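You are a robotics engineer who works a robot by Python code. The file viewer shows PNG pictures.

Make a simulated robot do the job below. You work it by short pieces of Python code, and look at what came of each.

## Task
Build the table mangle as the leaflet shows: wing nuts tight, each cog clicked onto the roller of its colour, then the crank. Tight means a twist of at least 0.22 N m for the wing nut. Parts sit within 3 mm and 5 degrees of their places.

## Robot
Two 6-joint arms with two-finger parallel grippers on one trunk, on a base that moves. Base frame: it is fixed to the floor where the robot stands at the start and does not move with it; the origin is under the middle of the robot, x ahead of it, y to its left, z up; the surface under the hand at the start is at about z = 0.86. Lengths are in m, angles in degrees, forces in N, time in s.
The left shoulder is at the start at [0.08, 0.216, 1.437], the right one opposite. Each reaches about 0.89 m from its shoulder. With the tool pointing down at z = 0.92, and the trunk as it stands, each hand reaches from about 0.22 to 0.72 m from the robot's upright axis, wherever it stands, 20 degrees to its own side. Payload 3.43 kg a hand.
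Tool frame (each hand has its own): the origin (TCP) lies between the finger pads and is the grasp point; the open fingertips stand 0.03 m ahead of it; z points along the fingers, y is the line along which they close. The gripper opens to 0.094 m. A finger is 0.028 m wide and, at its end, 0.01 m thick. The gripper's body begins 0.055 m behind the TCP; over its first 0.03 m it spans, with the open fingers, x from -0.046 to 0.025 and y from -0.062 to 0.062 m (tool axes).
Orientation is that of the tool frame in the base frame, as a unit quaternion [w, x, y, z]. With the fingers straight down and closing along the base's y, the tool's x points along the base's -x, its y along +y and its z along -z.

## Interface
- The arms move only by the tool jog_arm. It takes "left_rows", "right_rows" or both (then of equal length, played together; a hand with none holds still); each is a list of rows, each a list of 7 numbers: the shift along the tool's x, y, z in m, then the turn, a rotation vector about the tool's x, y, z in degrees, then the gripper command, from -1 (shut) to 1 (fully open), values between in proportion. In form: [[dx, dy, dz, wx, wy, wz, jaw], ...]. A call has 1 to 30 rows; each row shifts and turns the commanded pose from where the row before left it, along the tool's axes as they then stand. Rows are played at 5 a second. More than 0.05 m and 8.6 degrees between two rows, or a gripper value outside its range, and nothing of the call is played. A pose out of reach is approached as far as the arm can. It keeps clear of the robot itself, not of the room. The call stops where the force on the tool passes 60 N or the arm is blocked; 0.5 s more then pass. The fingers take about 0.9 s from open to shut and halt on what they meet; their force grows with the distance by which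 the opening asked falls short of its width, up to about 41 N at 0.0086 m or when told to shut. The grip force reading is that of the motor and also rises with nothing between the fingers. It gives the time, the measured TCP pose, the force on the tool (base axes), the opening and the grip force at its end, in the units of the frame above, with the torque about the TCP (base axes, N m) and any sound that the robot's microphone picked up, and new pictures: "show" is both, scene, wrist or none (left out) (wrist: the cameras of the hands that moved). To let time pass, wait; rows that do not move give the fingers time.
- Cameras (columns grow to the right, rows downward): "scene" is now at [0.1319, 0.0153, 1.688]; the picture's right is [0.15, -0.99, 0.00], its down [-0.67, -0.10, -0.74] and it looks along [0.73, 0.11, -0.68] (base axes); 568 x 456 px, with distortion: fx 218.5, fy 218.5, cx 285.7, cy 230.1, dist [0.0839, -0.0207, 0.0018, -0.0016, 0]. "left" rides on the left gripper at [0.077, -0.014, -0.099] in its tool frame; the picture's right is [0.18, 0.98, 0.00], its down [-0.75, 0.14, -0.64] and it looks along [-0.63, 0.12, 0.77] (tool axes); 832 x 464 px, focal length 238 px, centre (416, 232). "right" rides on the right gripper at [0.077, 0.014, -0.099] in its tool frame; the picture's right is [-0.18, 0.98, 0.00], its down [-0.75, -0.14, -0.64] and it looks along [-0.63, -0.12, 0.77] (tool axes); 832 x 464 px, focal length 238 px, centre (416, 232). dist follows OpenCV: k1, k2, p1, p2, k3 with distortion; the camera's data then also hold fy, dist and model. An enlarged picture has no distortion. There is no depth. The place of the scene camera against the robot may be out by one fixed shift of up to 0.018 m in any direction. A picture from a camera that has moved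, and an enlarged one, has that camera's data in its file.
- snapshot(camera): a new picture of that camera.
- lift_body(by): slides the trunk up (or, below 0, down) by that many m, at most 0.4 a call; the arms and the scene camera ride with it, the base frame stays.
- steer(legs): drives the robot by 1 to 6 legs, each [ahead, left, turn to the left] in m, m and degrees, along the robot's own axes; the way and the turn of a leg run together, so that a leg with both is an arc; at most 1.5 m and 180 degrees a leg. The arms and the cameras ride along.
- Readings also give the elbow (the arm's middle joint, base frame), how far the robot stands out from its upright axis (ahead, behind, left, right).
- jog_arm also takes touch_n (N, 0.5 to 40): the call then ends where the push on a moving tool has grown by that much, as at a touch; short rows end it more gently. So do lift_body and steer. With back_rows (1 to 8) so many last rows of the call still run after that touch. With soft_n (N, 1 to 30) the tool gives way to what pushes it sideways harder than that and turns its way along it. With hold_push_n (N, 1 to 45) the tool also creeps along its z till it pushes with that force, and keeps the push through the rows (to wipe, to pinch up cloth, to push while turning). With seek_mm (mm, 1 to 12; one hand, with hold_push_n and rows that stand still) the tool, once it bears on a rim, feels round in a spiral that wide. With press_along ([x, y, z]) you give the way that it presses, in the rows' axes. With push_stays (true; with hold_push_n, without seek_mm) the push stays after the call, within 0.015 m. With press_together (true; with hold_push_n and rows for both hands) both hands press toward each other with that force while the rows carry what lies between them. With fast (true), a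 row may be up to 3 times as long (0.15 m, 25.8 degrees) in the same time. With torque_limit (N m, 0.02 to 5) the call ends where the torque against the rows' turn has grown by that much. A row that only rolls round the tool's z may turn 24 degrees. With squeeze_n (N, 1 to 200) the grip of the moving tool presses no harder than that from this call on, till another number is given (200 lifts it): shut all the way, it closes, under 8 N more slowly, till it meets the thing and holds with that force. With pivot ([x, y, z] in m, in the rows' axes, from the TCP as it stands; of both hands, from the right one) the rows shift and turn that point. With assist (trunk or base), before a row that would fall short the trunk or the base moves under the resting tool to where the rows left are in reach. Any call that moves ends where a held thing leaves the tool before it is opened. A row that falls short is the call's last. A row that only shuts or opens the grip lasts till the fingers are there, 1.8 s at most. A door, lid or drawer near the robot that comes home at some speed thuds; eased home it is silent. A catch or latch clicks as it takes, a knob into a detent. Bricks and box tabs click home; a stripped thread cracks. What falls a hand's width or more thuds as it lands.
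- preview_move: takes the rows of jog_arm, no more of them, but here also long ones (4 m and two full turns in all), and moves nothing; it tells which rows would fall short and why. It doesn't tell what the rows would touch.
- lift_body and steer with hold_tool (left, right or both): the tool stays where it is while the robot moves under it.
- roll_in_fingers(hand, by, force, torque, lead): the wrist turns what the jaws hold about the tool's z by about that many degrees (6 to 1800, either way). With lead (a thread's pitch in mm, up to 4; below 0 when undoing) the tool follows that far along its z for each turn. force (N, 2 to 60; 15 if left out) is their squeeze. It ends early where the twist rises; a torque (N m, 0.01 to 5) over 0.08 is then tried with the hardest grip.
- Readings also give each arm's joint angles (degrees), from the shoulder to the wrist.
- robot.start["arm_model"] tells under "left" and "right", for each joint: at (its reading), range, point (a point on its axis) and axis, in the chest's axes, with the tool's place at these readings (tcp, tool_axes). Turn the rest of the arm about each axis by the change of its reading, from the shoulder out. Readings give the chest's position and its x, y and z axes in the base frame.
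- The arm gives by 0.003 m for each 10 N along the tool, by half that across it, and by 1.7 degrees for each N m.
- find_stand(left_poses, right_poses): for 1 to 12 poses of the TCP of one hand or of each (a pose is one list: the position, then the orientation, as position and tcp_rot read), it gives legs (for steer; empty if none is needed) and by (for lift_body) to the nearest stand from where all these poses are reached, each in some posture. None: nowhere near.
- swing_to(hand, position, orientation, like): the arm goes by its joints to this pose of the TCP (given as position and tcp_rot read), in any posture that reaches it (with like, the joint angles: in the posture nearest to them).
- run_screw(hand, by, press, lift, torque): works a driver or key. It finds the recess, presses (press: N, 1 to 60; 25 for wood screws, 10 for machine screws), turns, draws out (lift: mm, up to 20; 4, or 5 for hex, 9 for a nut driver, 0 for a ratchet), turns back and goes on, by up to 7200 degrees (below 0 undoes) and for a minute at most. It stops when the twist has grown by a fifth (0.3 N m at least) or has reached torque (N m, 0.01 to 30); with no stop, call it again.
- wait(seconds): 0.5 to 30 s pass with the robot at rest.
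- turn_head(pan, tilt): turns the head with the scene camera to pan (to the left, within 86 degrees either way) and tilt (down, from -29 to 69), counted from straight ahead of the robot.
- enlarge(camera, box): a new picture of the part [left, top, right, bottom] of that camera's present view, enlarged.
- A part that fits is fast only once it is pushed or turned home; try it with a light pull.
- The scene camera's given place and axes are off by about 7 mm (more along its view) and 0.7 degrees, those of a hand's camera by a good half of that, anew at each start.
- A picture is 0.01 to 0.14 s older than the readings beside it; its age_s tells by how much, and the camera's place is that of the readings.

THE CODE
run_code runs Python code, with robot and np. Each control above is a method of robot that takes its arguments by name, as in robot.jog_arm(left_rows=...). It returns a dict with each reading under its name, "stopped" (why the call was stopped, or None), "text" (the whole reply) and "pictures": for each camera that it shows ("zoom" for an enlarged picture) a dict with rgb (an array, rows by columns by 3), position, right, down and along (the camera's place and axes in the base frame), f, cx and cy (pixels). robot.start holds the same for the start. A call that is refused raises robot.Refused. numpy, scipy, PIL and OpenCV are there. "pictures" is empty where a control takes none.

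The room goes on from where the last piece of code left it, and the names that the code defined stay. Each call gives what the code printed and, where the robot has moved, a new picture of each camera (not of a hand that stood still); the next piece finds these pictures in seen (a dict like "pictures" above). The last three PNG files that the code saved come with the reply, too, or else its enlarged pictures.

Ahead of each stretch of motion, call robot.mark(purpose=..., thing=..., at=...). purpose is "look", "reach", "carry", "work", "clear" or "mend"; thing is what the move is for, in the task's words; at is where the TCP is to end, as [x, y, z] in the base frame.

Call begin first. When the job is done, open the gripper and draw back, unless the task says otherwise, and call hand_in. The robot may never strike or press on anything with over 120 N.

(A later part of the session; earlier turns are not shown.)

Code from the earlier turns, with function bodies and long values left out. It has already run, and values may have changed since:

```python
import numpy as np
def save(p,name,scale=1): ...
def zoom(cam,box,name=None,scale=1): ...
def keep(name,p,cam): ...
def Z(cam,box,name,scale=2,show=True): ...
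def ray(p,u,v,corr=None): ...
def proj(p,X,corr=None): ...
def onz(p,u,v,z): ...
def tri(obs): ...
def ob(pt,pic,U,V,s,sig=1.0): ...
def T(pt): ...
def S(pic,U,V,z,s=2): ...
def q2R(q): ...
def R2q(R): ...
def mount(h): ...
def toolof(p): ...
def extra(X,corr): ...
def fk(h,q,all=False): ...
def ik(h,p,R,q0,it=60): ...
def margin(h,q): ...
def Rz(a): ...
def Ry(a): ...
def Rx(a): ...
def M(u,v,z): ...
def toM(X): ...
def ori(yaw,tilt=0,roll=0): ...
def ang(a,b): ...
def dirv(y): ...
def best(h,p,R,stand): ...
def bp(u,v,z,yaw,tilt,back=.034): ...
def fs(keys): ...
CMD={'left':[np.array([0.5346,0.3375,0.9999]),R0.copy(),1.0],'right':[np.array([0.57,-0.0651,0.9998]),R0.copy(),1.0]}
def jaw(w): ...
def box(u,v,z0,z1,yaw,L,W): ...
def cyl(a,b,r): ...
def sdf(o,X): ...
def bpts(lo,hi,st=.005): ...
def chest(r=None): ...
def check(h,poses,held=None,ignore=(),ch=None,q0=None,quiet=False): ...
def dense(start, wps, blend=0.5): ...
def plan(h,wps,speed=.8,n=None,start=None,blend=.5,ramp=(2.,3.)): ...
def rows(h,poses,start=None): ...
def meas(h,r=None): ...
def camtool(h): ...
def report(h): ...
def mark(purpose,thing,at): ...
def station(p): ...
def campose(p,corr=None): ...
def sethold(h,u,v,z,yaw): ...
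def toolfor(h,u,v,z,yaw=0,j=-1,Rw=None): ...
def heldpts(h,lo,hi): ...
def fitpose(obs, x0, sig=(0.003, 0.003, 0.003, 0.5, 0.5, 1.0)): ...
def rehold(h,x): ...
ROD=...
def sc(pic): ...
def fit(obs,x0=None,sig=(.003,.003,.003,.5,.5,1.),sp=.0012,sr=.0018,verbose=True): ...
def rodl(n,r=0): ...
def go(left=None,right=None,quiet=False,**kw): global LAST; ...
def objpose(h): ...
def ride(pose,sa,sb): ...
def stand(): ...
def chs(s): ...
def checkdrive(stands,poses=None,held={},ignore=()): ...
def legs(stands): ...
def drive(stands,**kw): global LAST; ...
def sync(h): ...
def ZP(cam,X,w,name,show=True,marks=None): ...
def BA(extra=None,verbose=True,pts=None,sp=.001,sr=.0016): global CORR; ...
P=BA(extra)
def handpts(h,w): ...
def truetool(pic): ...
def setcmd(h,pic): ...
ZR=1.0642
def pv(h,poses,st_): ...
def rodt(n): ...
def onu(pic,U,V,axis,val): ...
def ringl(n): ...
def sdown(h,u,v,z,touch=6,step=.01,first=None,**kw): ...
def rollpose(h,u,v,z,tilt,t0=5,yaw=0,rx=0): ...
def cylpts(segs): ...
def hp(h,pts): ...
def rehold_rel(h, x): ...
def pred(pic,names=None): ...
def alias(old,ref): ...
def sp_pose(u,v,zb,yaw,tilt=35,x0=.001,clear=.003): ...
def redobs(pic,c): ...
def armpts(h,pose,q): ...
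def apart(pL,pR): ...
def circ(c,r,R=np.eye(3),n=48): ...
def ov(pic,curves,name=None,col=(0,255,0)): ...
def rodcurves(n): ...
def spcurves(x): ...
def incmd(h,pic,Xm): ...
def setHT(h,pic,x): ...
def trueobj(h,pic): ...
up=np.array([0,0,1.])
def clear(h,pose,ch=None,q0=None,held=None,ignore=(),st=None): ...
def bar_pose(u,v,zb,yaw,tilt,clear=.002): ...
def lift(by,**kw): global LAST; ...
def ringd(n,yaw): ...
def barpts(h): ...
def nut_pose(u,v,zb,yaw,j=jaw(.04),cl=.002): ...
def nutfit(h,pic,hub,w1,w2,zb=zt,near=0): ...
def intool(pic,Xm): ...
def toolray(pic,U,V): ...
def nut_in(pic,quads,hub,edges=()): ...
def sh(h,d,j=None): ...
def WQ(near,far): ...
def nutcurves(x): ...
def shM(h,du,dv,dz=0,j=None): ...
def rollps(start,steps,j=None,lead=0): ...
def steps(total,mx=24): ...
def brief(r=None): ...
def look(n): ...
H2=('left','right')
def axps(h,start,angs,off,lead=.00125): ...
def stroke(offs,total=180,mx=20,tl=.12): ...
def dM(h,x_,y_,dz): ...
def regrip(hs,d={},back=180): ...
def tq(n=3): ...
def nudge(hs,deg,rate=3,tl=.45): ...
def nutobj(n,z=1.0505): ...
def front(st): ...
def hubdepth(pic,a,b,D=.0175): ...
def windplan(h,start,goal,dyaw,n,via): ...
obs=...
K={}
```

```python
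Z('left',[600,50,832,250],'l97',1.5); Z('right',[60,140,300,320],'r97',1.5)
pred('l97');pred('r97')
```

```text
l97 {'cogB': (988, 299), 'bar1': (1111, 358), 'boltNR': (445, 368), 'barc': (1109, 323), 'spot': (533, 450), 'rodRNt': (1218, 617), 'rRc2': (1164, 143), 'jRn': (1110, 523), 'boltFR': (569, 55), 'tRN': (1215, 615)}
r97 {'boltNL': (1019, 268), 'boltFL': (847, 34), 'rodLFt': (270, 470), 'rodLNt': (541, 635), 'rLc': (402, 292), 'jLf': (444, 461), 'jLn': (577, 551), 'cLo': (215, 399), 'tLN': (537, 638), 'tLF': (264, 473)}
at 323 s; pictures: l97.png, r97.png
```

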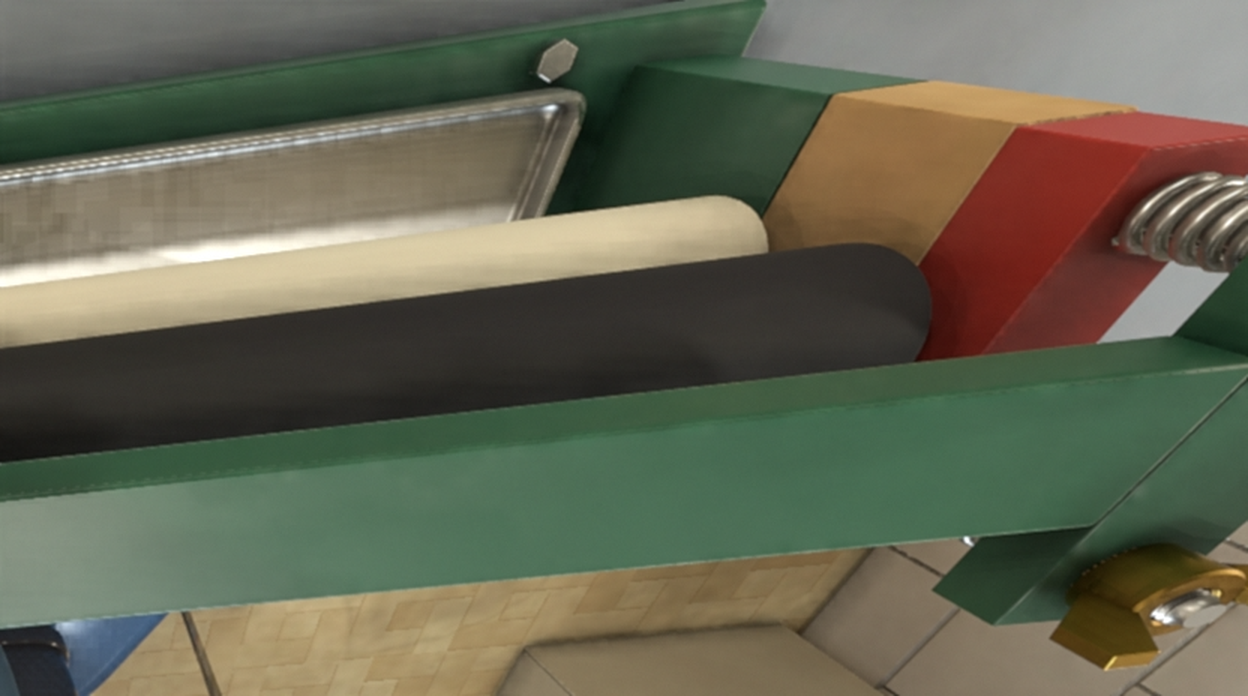

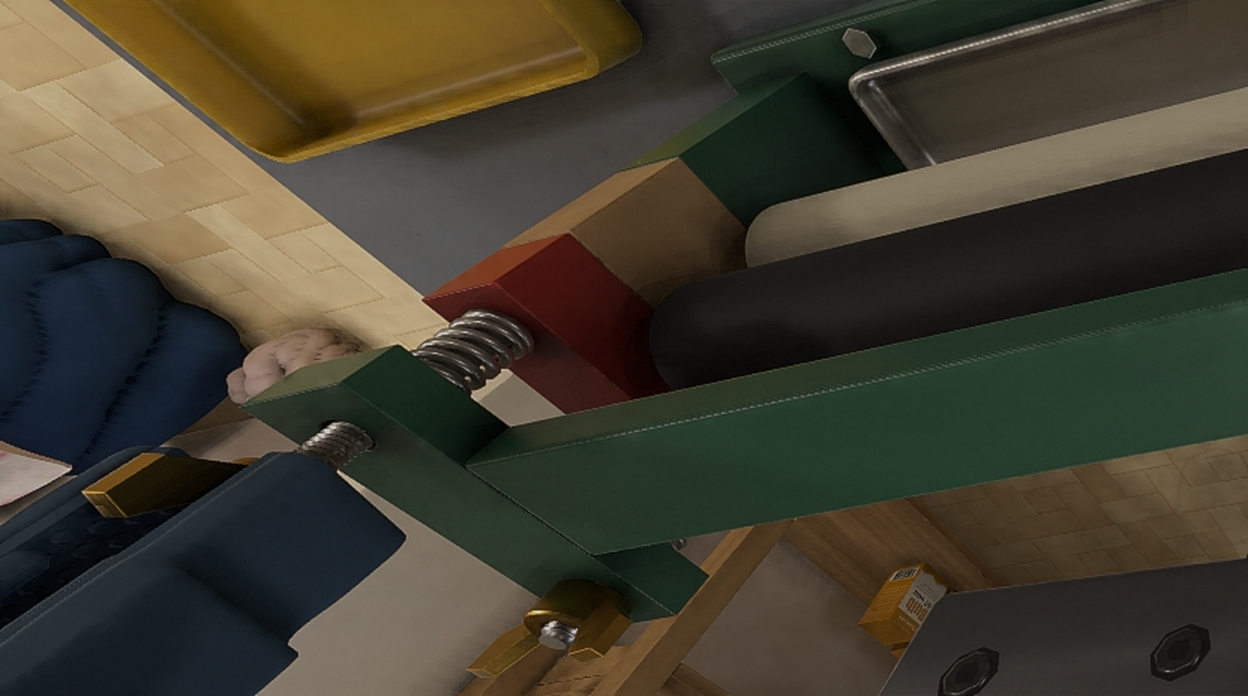

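```python
P['cLi']=M(*onu('l91',644,444,2,1.0505)); P['cRo']=M(*onu('r91',682,416,2,1.0505)); print(toM(P['cLi']),toM(P['cRo']))
obs=[('P','boltFL','l95',396,61),('P','boltFR','l97',557,61),('P','tRN','l97',1201,618,.4),('P','jRn','l97',1091,526,.4),('P','cLo','l96',395,38,.2),('P','cLi','l95',337,357,.3),
 ('P','boltFR','r95',357,21),('P','cRi','r95',416,492,.2),('P','cRo','r95',747,417,.3),('P','boltFL','r97',859,42),('P','tLN','r97',553,643,.4),('P','jLf','r97',466,467,.4),('P','jLn','r97',594,555,.4),('P','cLo','r97',242,406,.4)]
x=fit(obs,sp=.005,sr=.003)
for h,pic,n in(('left','l95','LF'),('right','r95','RF')):
    o=trueobj(h,pic); print(h,np.round(o,4),'err mm',np.round((np.array(ROD[n])-o[:2])*1e3,2),'cmd',toM(CMD[h][0]))
ov('l96',nutcurves(trueobj('left','l96'))+[circ([*ROD['LF'],1.0505],.004),circ([*ROD['LF'],1.055],.004)])
ov('r95',nutcurves(trueobj('right','r95'))+[circ([*ROD['RF'],1.0505],.004),circ([*ROD['RF'],1.055],.004)])
```

```text
[0.0447 0.1257 1.0505] [ 0.0445 -0.1547  1.0505]
pose [0. 0. 0. 0. 0. 0.] sd [3. 3. 3.] [0.5 0.5 1. ]
 res [ 0.6  0.2 -0.2 -0.9  0.3  1.2  0.1 -0.3  0.4  0.8 -0.2 -1.2  0.3  0.7 -0.2 -0.7 -0.9  0.3 -0.7 -1.4  0.4  1.7  0.5  0.2 -0.1  0.2  0.4  0.1]
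  left [ 1.4 -1.6  0.7] [-0.11 -0.08 -0.14]
  right [ 3.3 -0.5  1. ] [ 0.13 -0.11  0.01]
left [  0.0324   0.1393   1.0672  -0.0689   0.1119 162.2774] err mm [-0.84  1.15] cmd [0.0258 0.1433 1.0986]
right [  0.0327  -0.1402   1.0673  -0.1155   0.1061 176.6116] err mm [-1.02  0.55] cmd [ 0.0265 -0.1397  1.0968]
at 323 s; pictures: l96_ov.png, r95_ov.png
```

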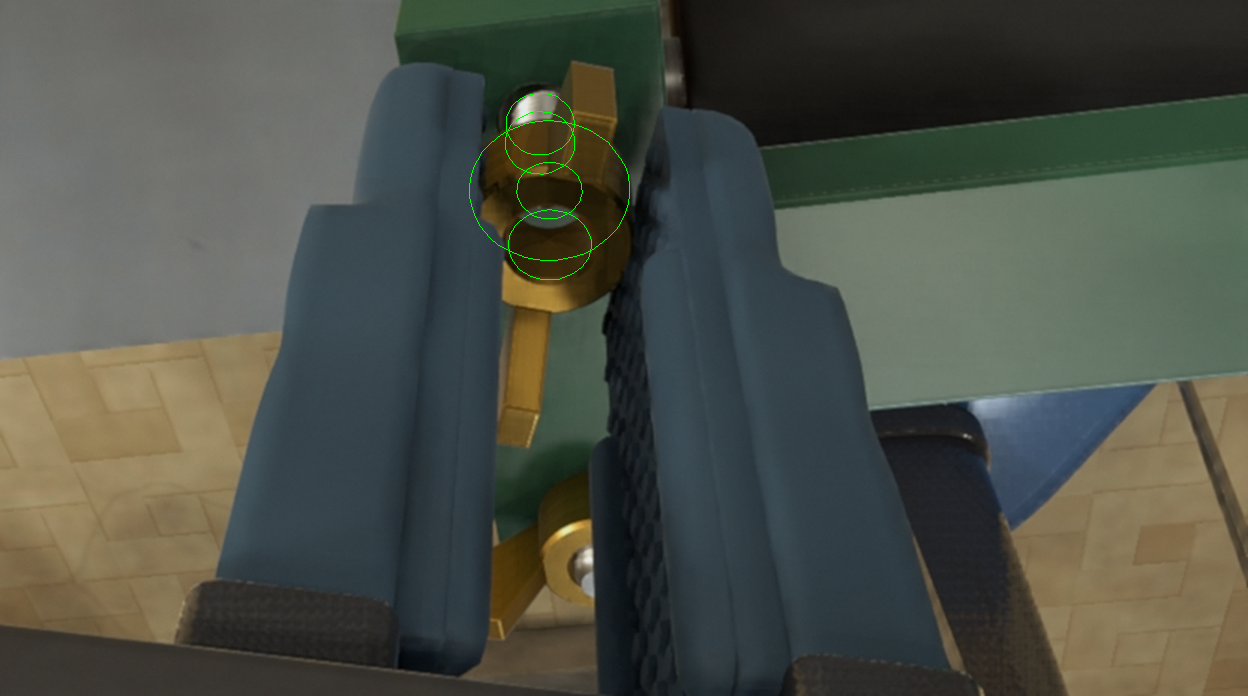

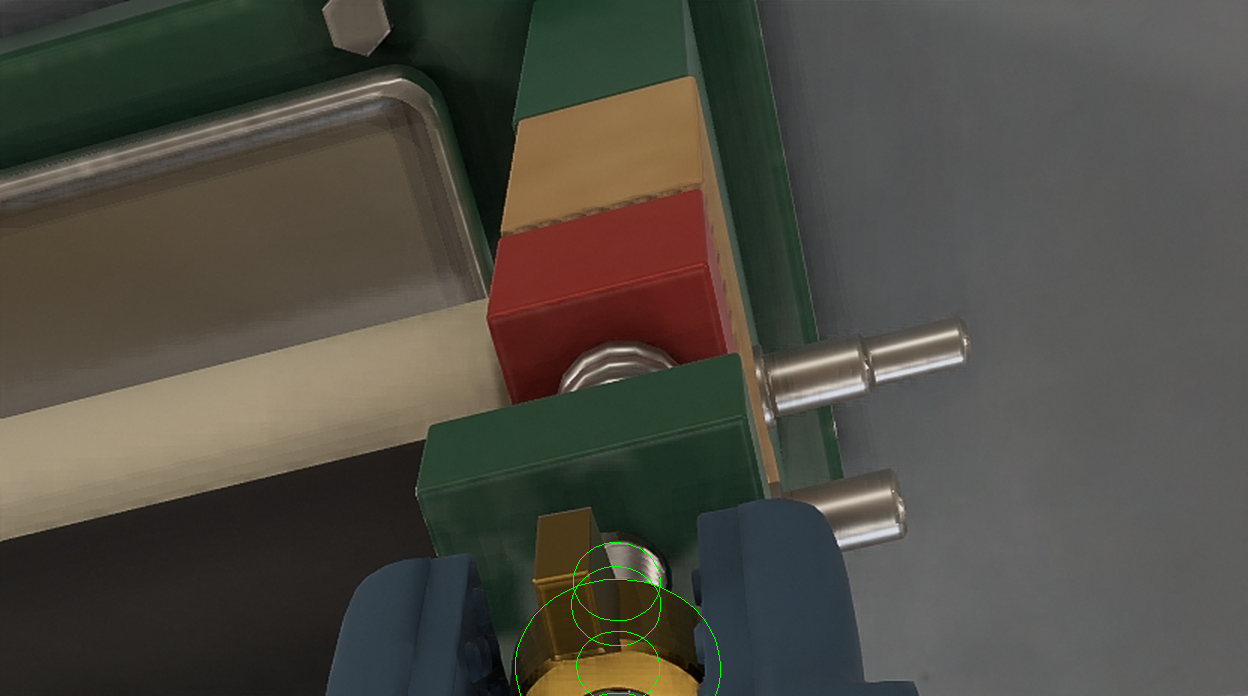

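```python
K={}
for h,d in(('left',(-.0008,.0011)),('right',(-.001,.0001))):
    K[h]=[shM(h,*d,-.001),shM(h,*d,-.003),shM(h,*d,-.0053)]; K[h]+=[K[h][-1]]*2
r=go(**K,quiet=True,touch_n=6); brief(); look(98)
```

```text
left pos [0.0295 0.1411 1.0917] F [1.51, -1.69, 0.1] T [-0.06, -0.09, 0.0] w 0.0167 J7 162.7
  right pos [ 0.031  -0.1396  1.0923] F [0.89, 0.53, -0.42] T [0.03, -0.12, 0.04] w 0.0163 J7 -162.7
  t 324.6 None chest [0.0433, 0.279, 1.5042]
at 325 s; pictures: scene, right, left, l98.png, r98.png
```

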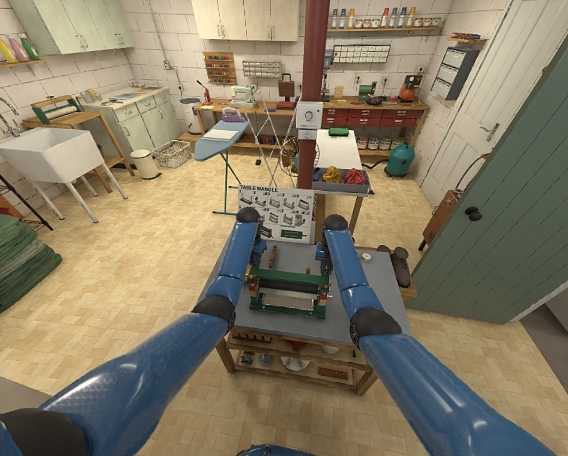

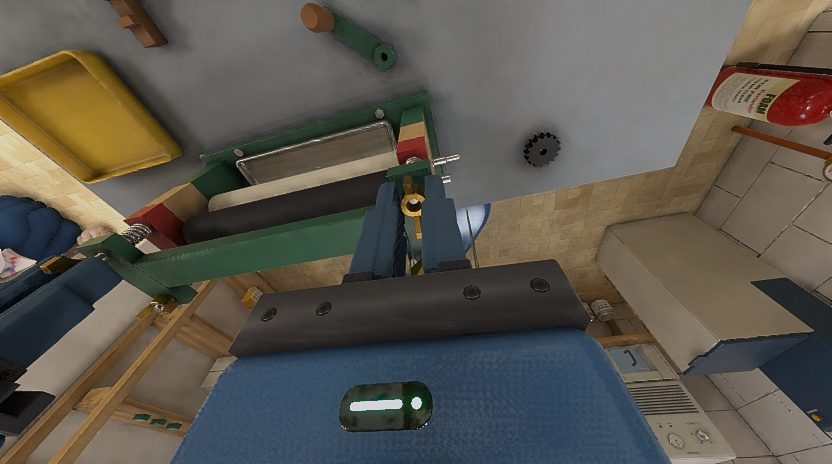

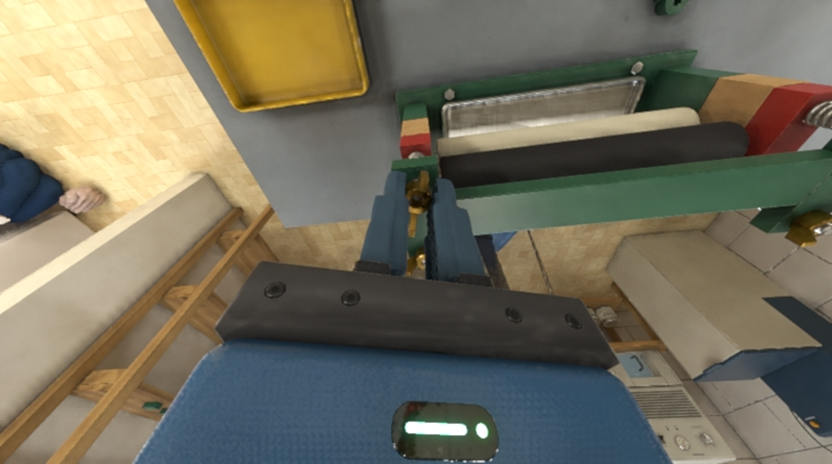

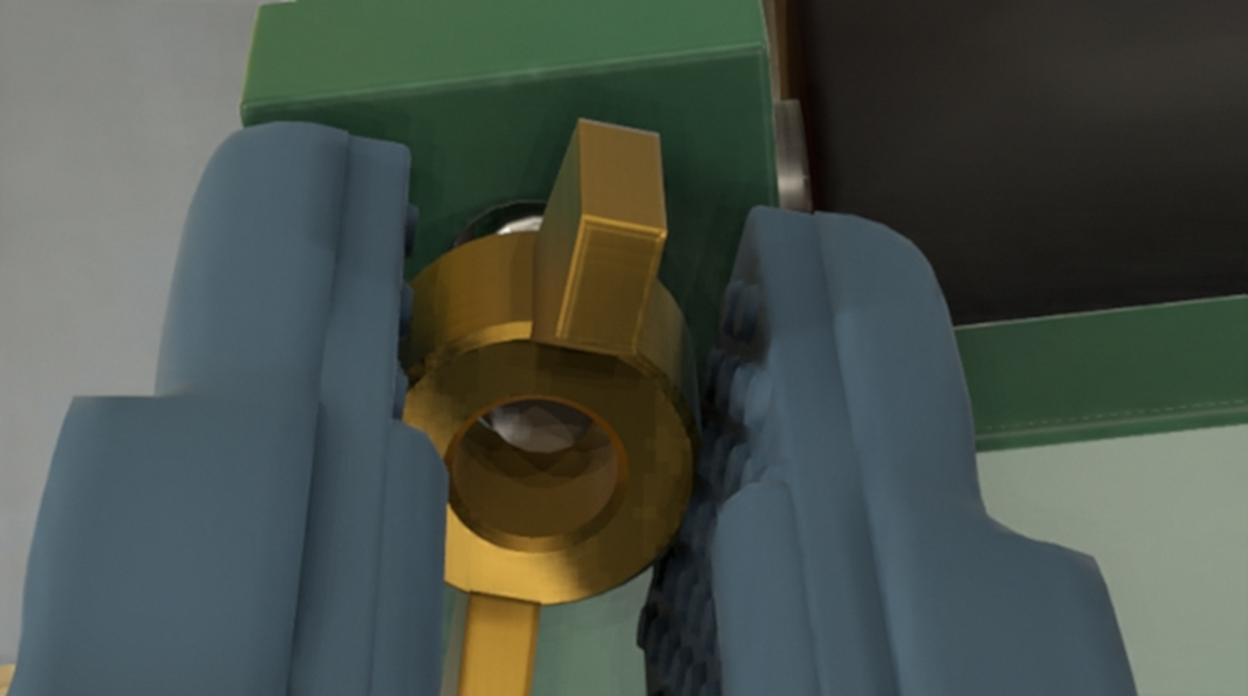

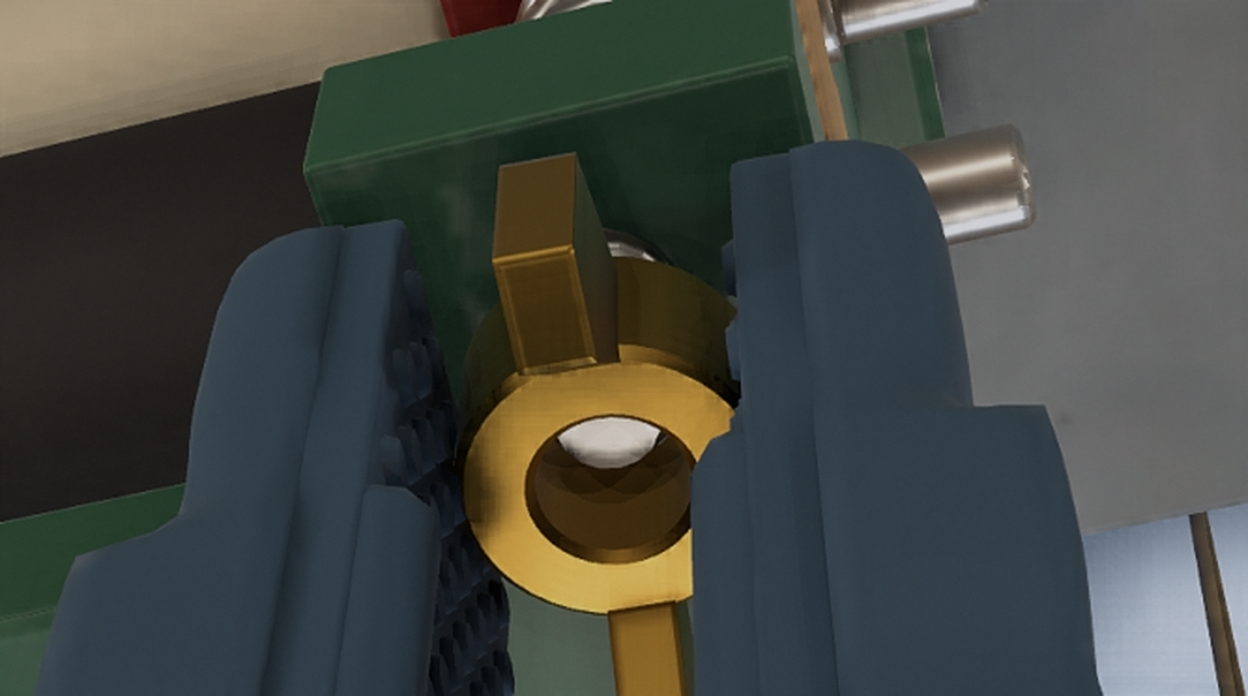

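```python
z0={h:(camtool(h)[0][2]+meas(h)[0][2])/2 for h in H2}
mark('work','wing nuts',CMD['right'][0]-up*.009)
a=shM('left',.0003,-.0004,0); b=shM('right',.0002,0,0)
r=go(left=[a]+rollps(a,steps(326)),right=[b]+rollps(b,steps(326)),quiet=True,hold_push_n=4,torque_limit=.15); brief()
print({h:(camtool(h)[0][2]+meas(h)[0][2])/2-z0[h] for h in H2}); look(99)
```

```text
left pos [0.0303 0.1407 1.0873] F [-0.1, -3.2, 5.3] T [0.0, 0.03, 0.03] w 0.0167 J7 -163.5
  right pos [ 0.0316 -0.1391  1.0864] F [6.1, -0.1, 3.9] T [0.0, -0.12, 0.01] w 0.0163 J7 163.5
  t 329.0 None chest [0.0436, 0.2781, 1.505]
{'left': np.float64(-0.005241160737265105), 'right': np.float64(-0.005736851847544244)}
at 329 s; pictures: scene, right, left, l99.png, r99.png
```

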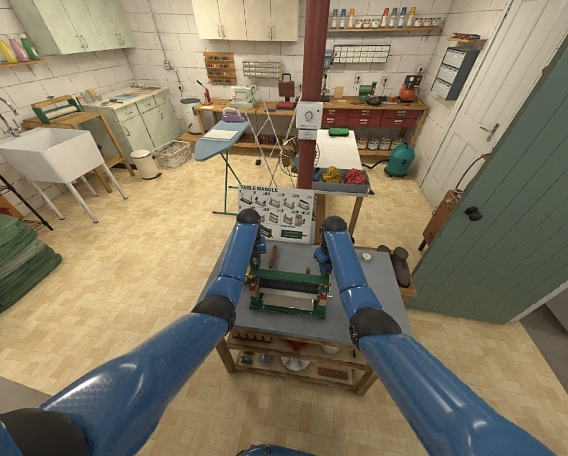

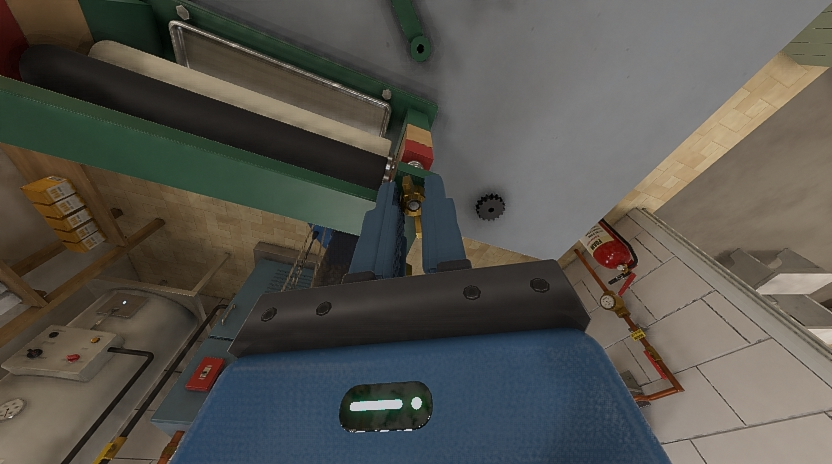

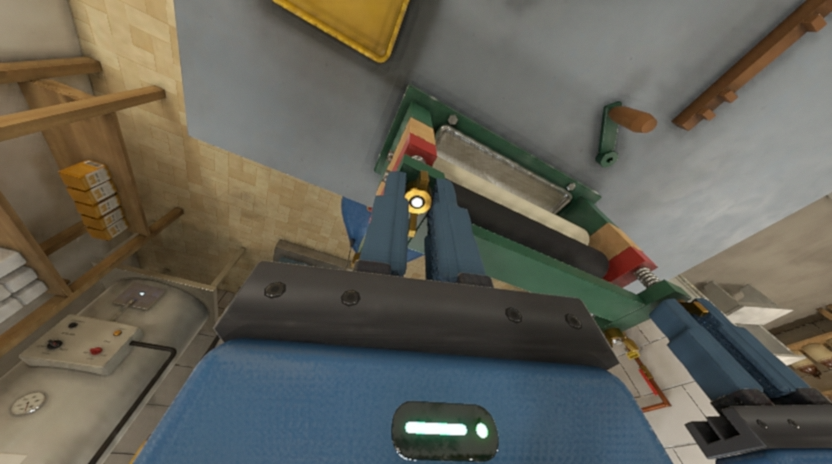

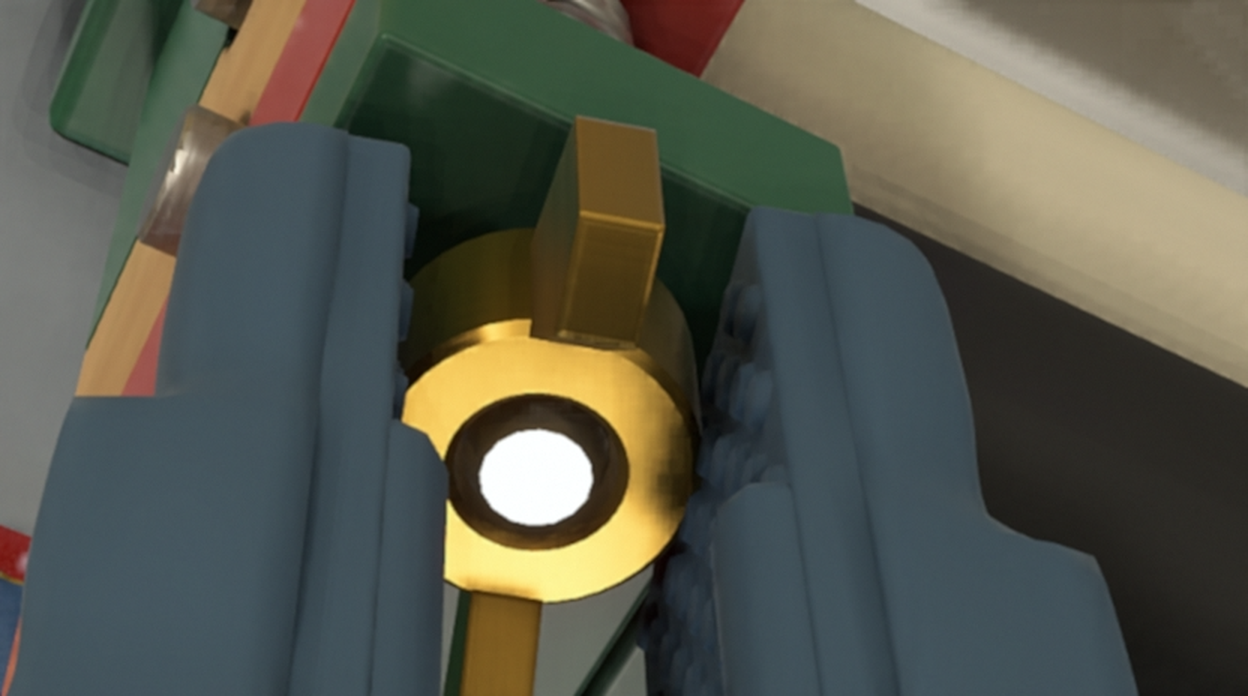

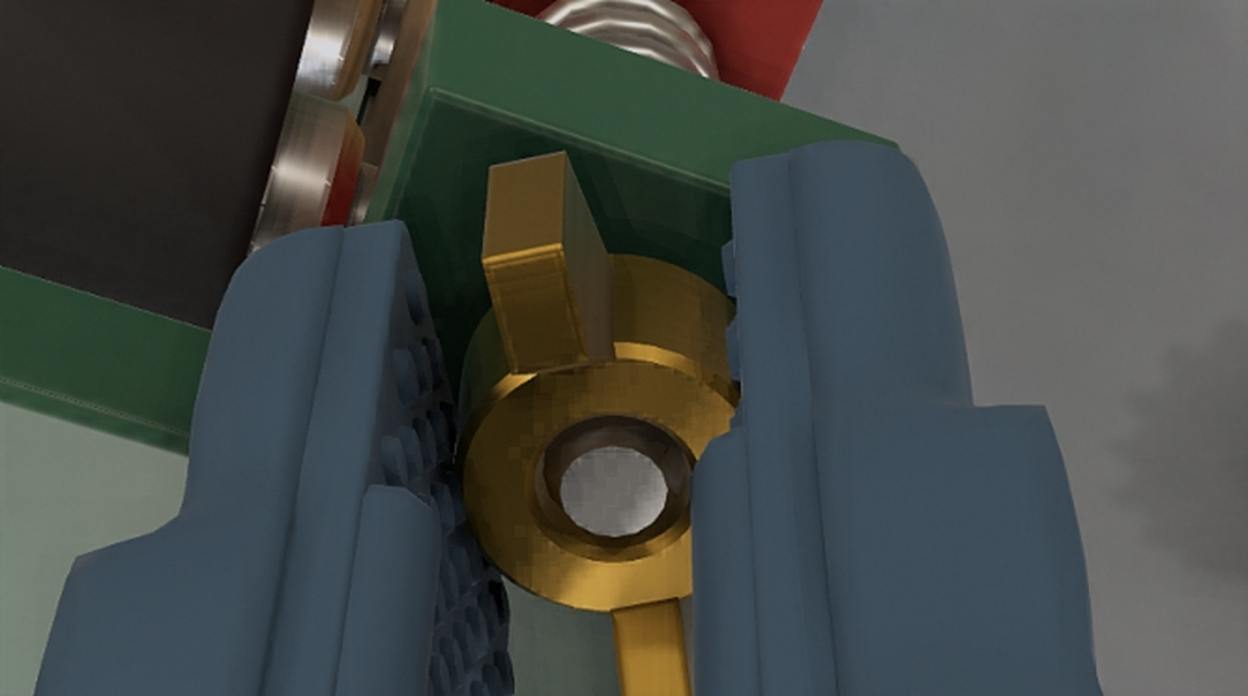

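```python
for pic,pts,n in(('l94',[(895,648),(1150,589)],'RF'),('r97',[(482,672),(586,655)],'LF')):
    for q in pts:
        X=onu(pic,*q,2,1.0713); print(n,X,'dist to far rod',np.linalg.norm(X[:2]-ROD[n]))
hp=handpts('left',.05)['fing']; m=hp[:,2]>.008; print('finger radius',np.linalg.norm(hp[m,:2],axis=1).max())
x=fit([('P','cLo','l99',384,38,.2),('P','tLF','l99',536,477,.2),('P','cRi','r99',430,90,.2),('P','tRF','r99',613,491,.2)],sp=.005,sr=.002)
for h,pic,n in(('left','l99','LF'),('right','r99','RF')): print(h,toM(truetool(pic)[0]),intool(pic,rodt(n))*1e3,'cmd',toM(CMD[h][0]))
```

```text
RF [-0.0372 -0.1231  1.0713] dist to far rod 0.0708205170695825
RF [-0.0277 -0.1561  1.0713] dist to far rod 0.06161937735782497
LF [-0.0322  0.1559  1.0713] dist to far rod 0.06568919658019269
LF [-0.0322  0.1226  1.0713] dist to far rod 0.06624310476396311
finger radius 0.04427188724235732
pose [0. 0. 0. 0. 0. 0.] sd [3. 3. 3.] [0.5 0.5 1. ]
 res [-0.9  0.4  0.9 -0.3 -0.3  0.2  0.3 -0.1]
  left [ 2.6 -0.3 -2. ] [-0.01 -0.01 -0.02]
  right [ 1.7  0.1 -0.8] [-0.01 -0.   -0.01]
left [0.0315 0.1402 1.0851] [ 0.142  -0.2448 20.8627] cmd [0.0253 0.144  1.0933]
right [ 0.032  -0.1395  1.0853] [-0.4505 -0.1114 21.0871] cmd [ 0.0257 -0.1396  1.0915]
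at 329 s; pictures: none, as the robot has not moved
```

```python
CMD['left'][0]=CMD['left'][0]-up*.0105; CMD['right'][0]=CMD['right'][0]-up*.0102
r=regrip(H2,{'left':(0,-.0008,.0016),'right':(.0016,0,.0012)}); look(100)
```

```text
left pos [0.0296 0.1395 1.0872] F [1.4, 0.4, 2.0] T [-0.01, -0.03, -0.06] w 0.0167 J7 16.9
  right pos [ 0.03   -0.1396  1.0852] F [2.2, -0.2, -0.7] T [0.0, -0.03, -0.01] w 0.0163 J7 -16.8
  t 333.6 None chest [0.044, 0.2784, 1.505]
at 334 s; pictures: scene, right, left, l100.png, r100.png
```

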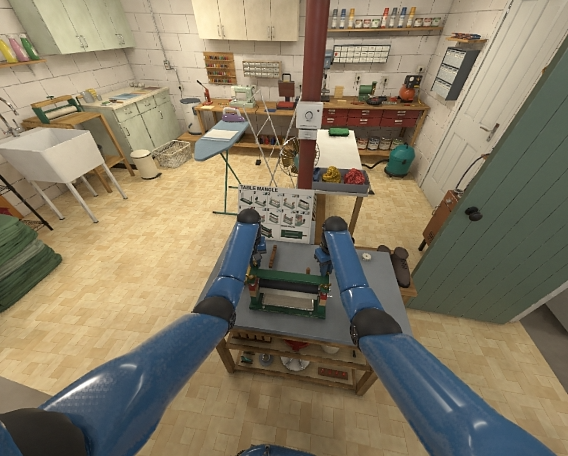

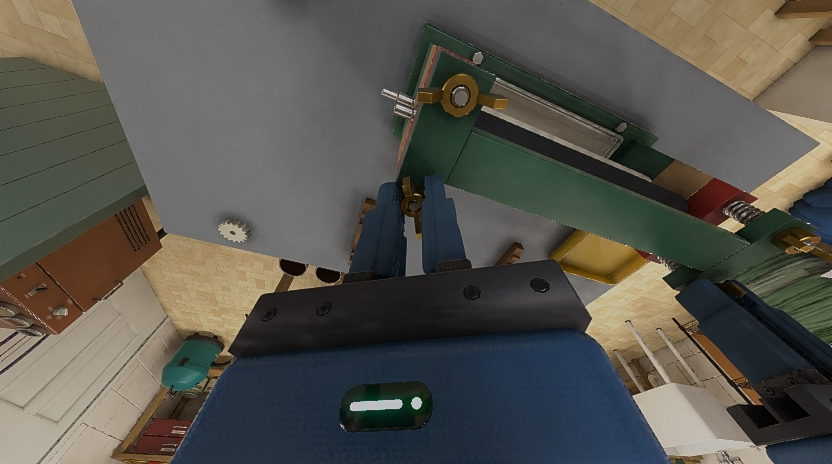

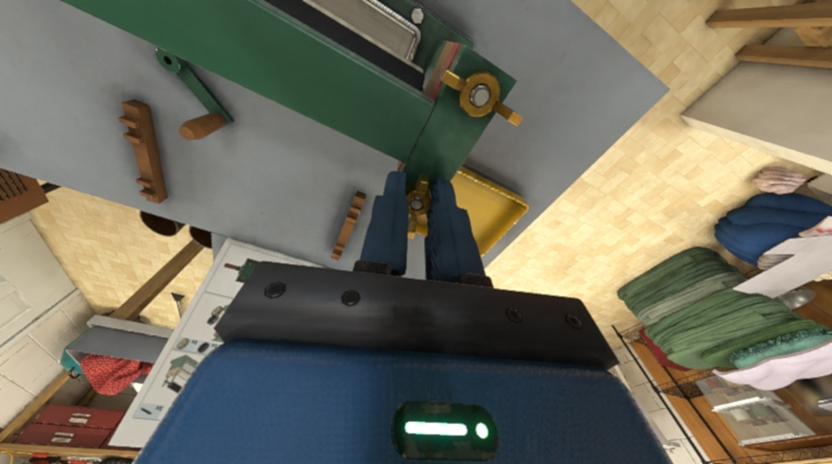

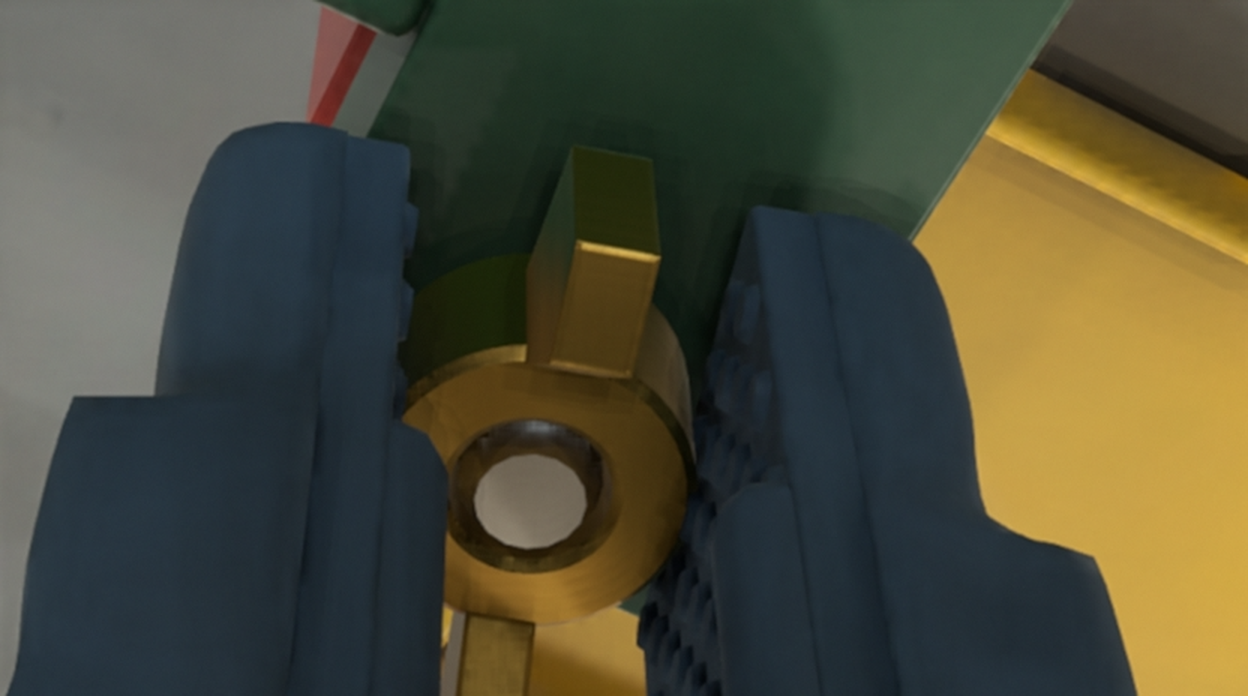

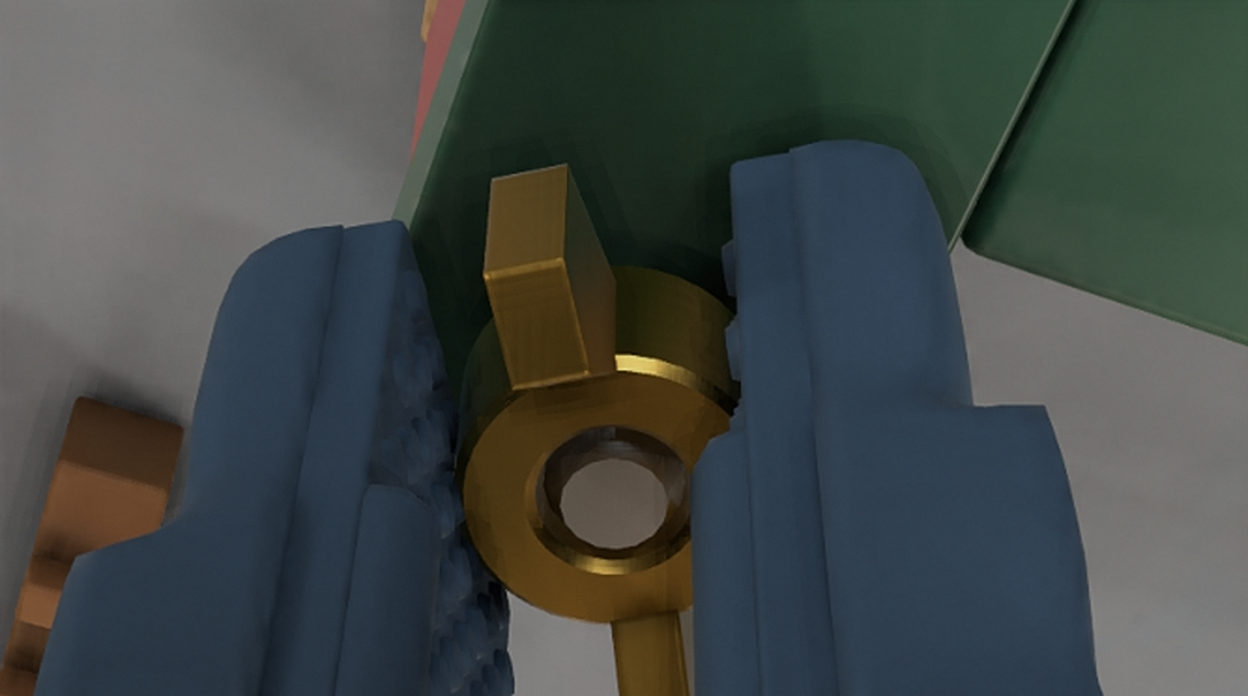

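```python
Z('left',[440,70,530,120],'l101',1.5); Z('right',[415,70,505,120],'r101',1.5)
```

```text
at 334 s; pictures: l101.png, r101.png
```

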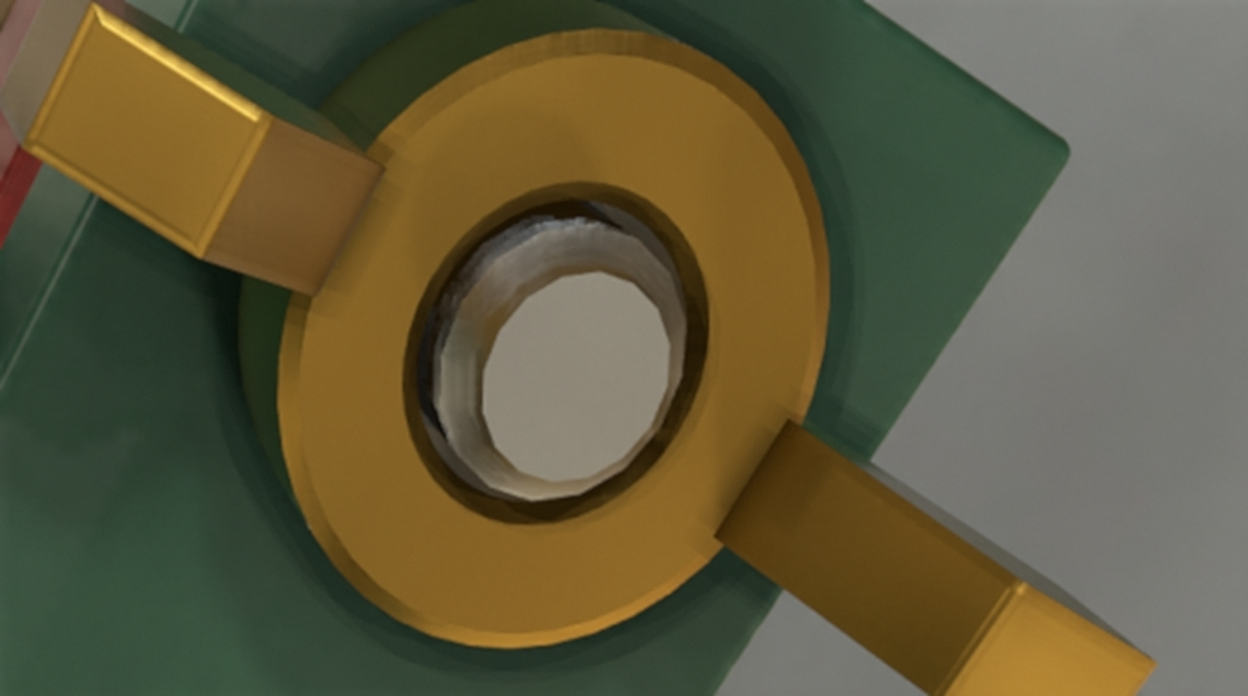

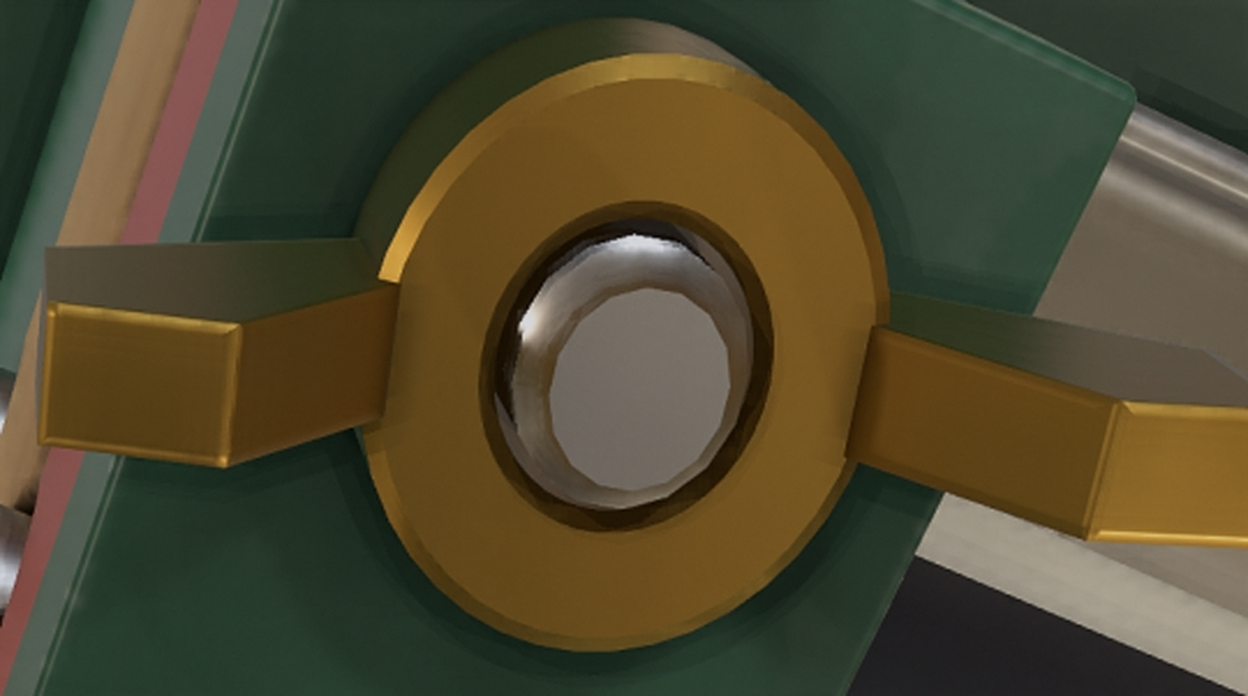

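```python
x=fit([('P','tLF','l100',530,501,.1),('P','tLN','l101',576,377,.1),('P','tRF','r100',613,503,.1),('P','tRN','r101',640,388,.1)],sp=.005,sr=.002,verbose=False)
off={}
for h,pic,n in(('left','l100','LF'),('right','r100','RF')):
    t=intool(pic,rodt(n)); print(h,toM(truetool(pic)[0]),t*1e3); off[h]=(float(np.clip(t[0],-.0015,.0015)),0)
r=stroke(off)
```

```text
left [0.0291 0.1394 1.0872] [-2.7183  0.2159 23.0287]
right [ 0.0297 -0.1406  1.0867] [-2.1342 -0.3573 22.4791]
  left pos [0.032  0.1396 1.0858] F [1.5, -1.8, 0.4] T [0.01, 0.03, 0.03] w 0.0167 J7 -163.4
  right pos [ 0.0312 -0.138   1.0843] F [-5.7, -2.2, 1.3] T [-0.02, 0.01, 0.04] w 0.0163 J7 163.5
  t 336.0 None chest [0.0425, 0.2786, 1.5043]
at 336 s; pictures: scene, right, left
```

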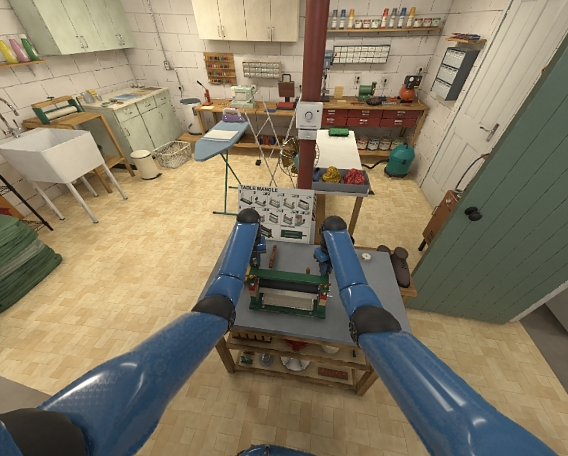

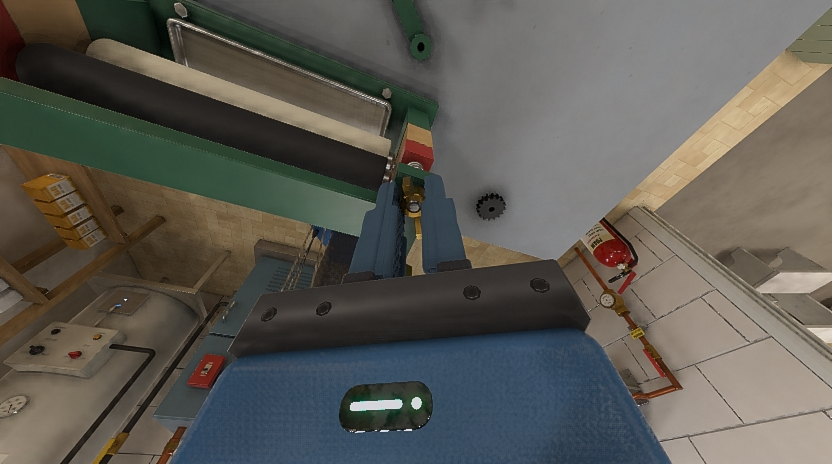

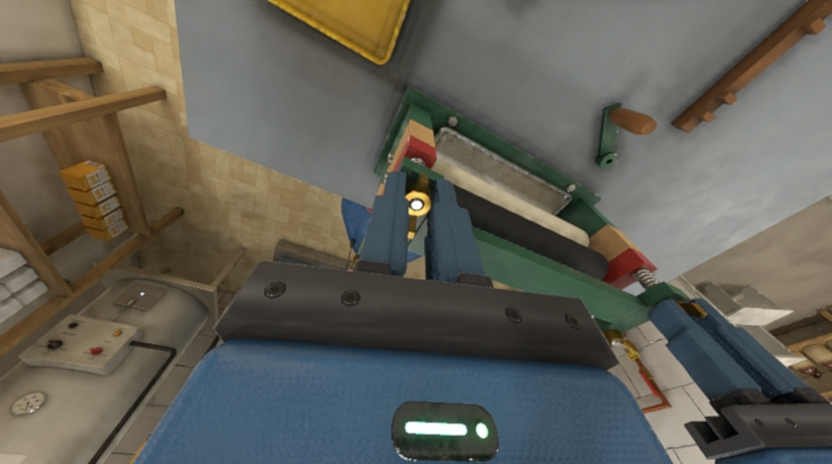

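```python
r=regrip(H2,{'left':(0,0,-.001),'right':(-.0011,-.0003,-.0006)}); look(102)
r=stroke({'left':(0,0),'right':(0,0)})
```

```text
left pos [0.0316 0.1413 1.0839] F [-1.0, -2.7, 0.0] T [-0.03, -0.02, 0.0] w 0.0167 J7 16.9
  right pos [ 0.032  -0.1387  1.0834] F [-1.2, 0.7, 0.0] T [0.01, -0.02, -0.03] w 0.0163 J7 -16.6
  t 340.9 None chest [0.0435, 0.2788, 1.505]
  left pos [0.0296 0.1399 1.0829] F [-6.6, -1.7, 0.2] T [-0.05, 0.15, 0.03] w 0.0167 J7 -163.3
  right pos [ 0.0301 -0.1396  1.0834] F [-1.0, -3.7, 0.8] T [0.02, -0.02, 0.01] w 0.0163 J7 163.6
  t 343.3 None chest [0.0417, 0.278, 1.5049]
at 343 s; pictures: scene, left, l102.png, r102.png
```

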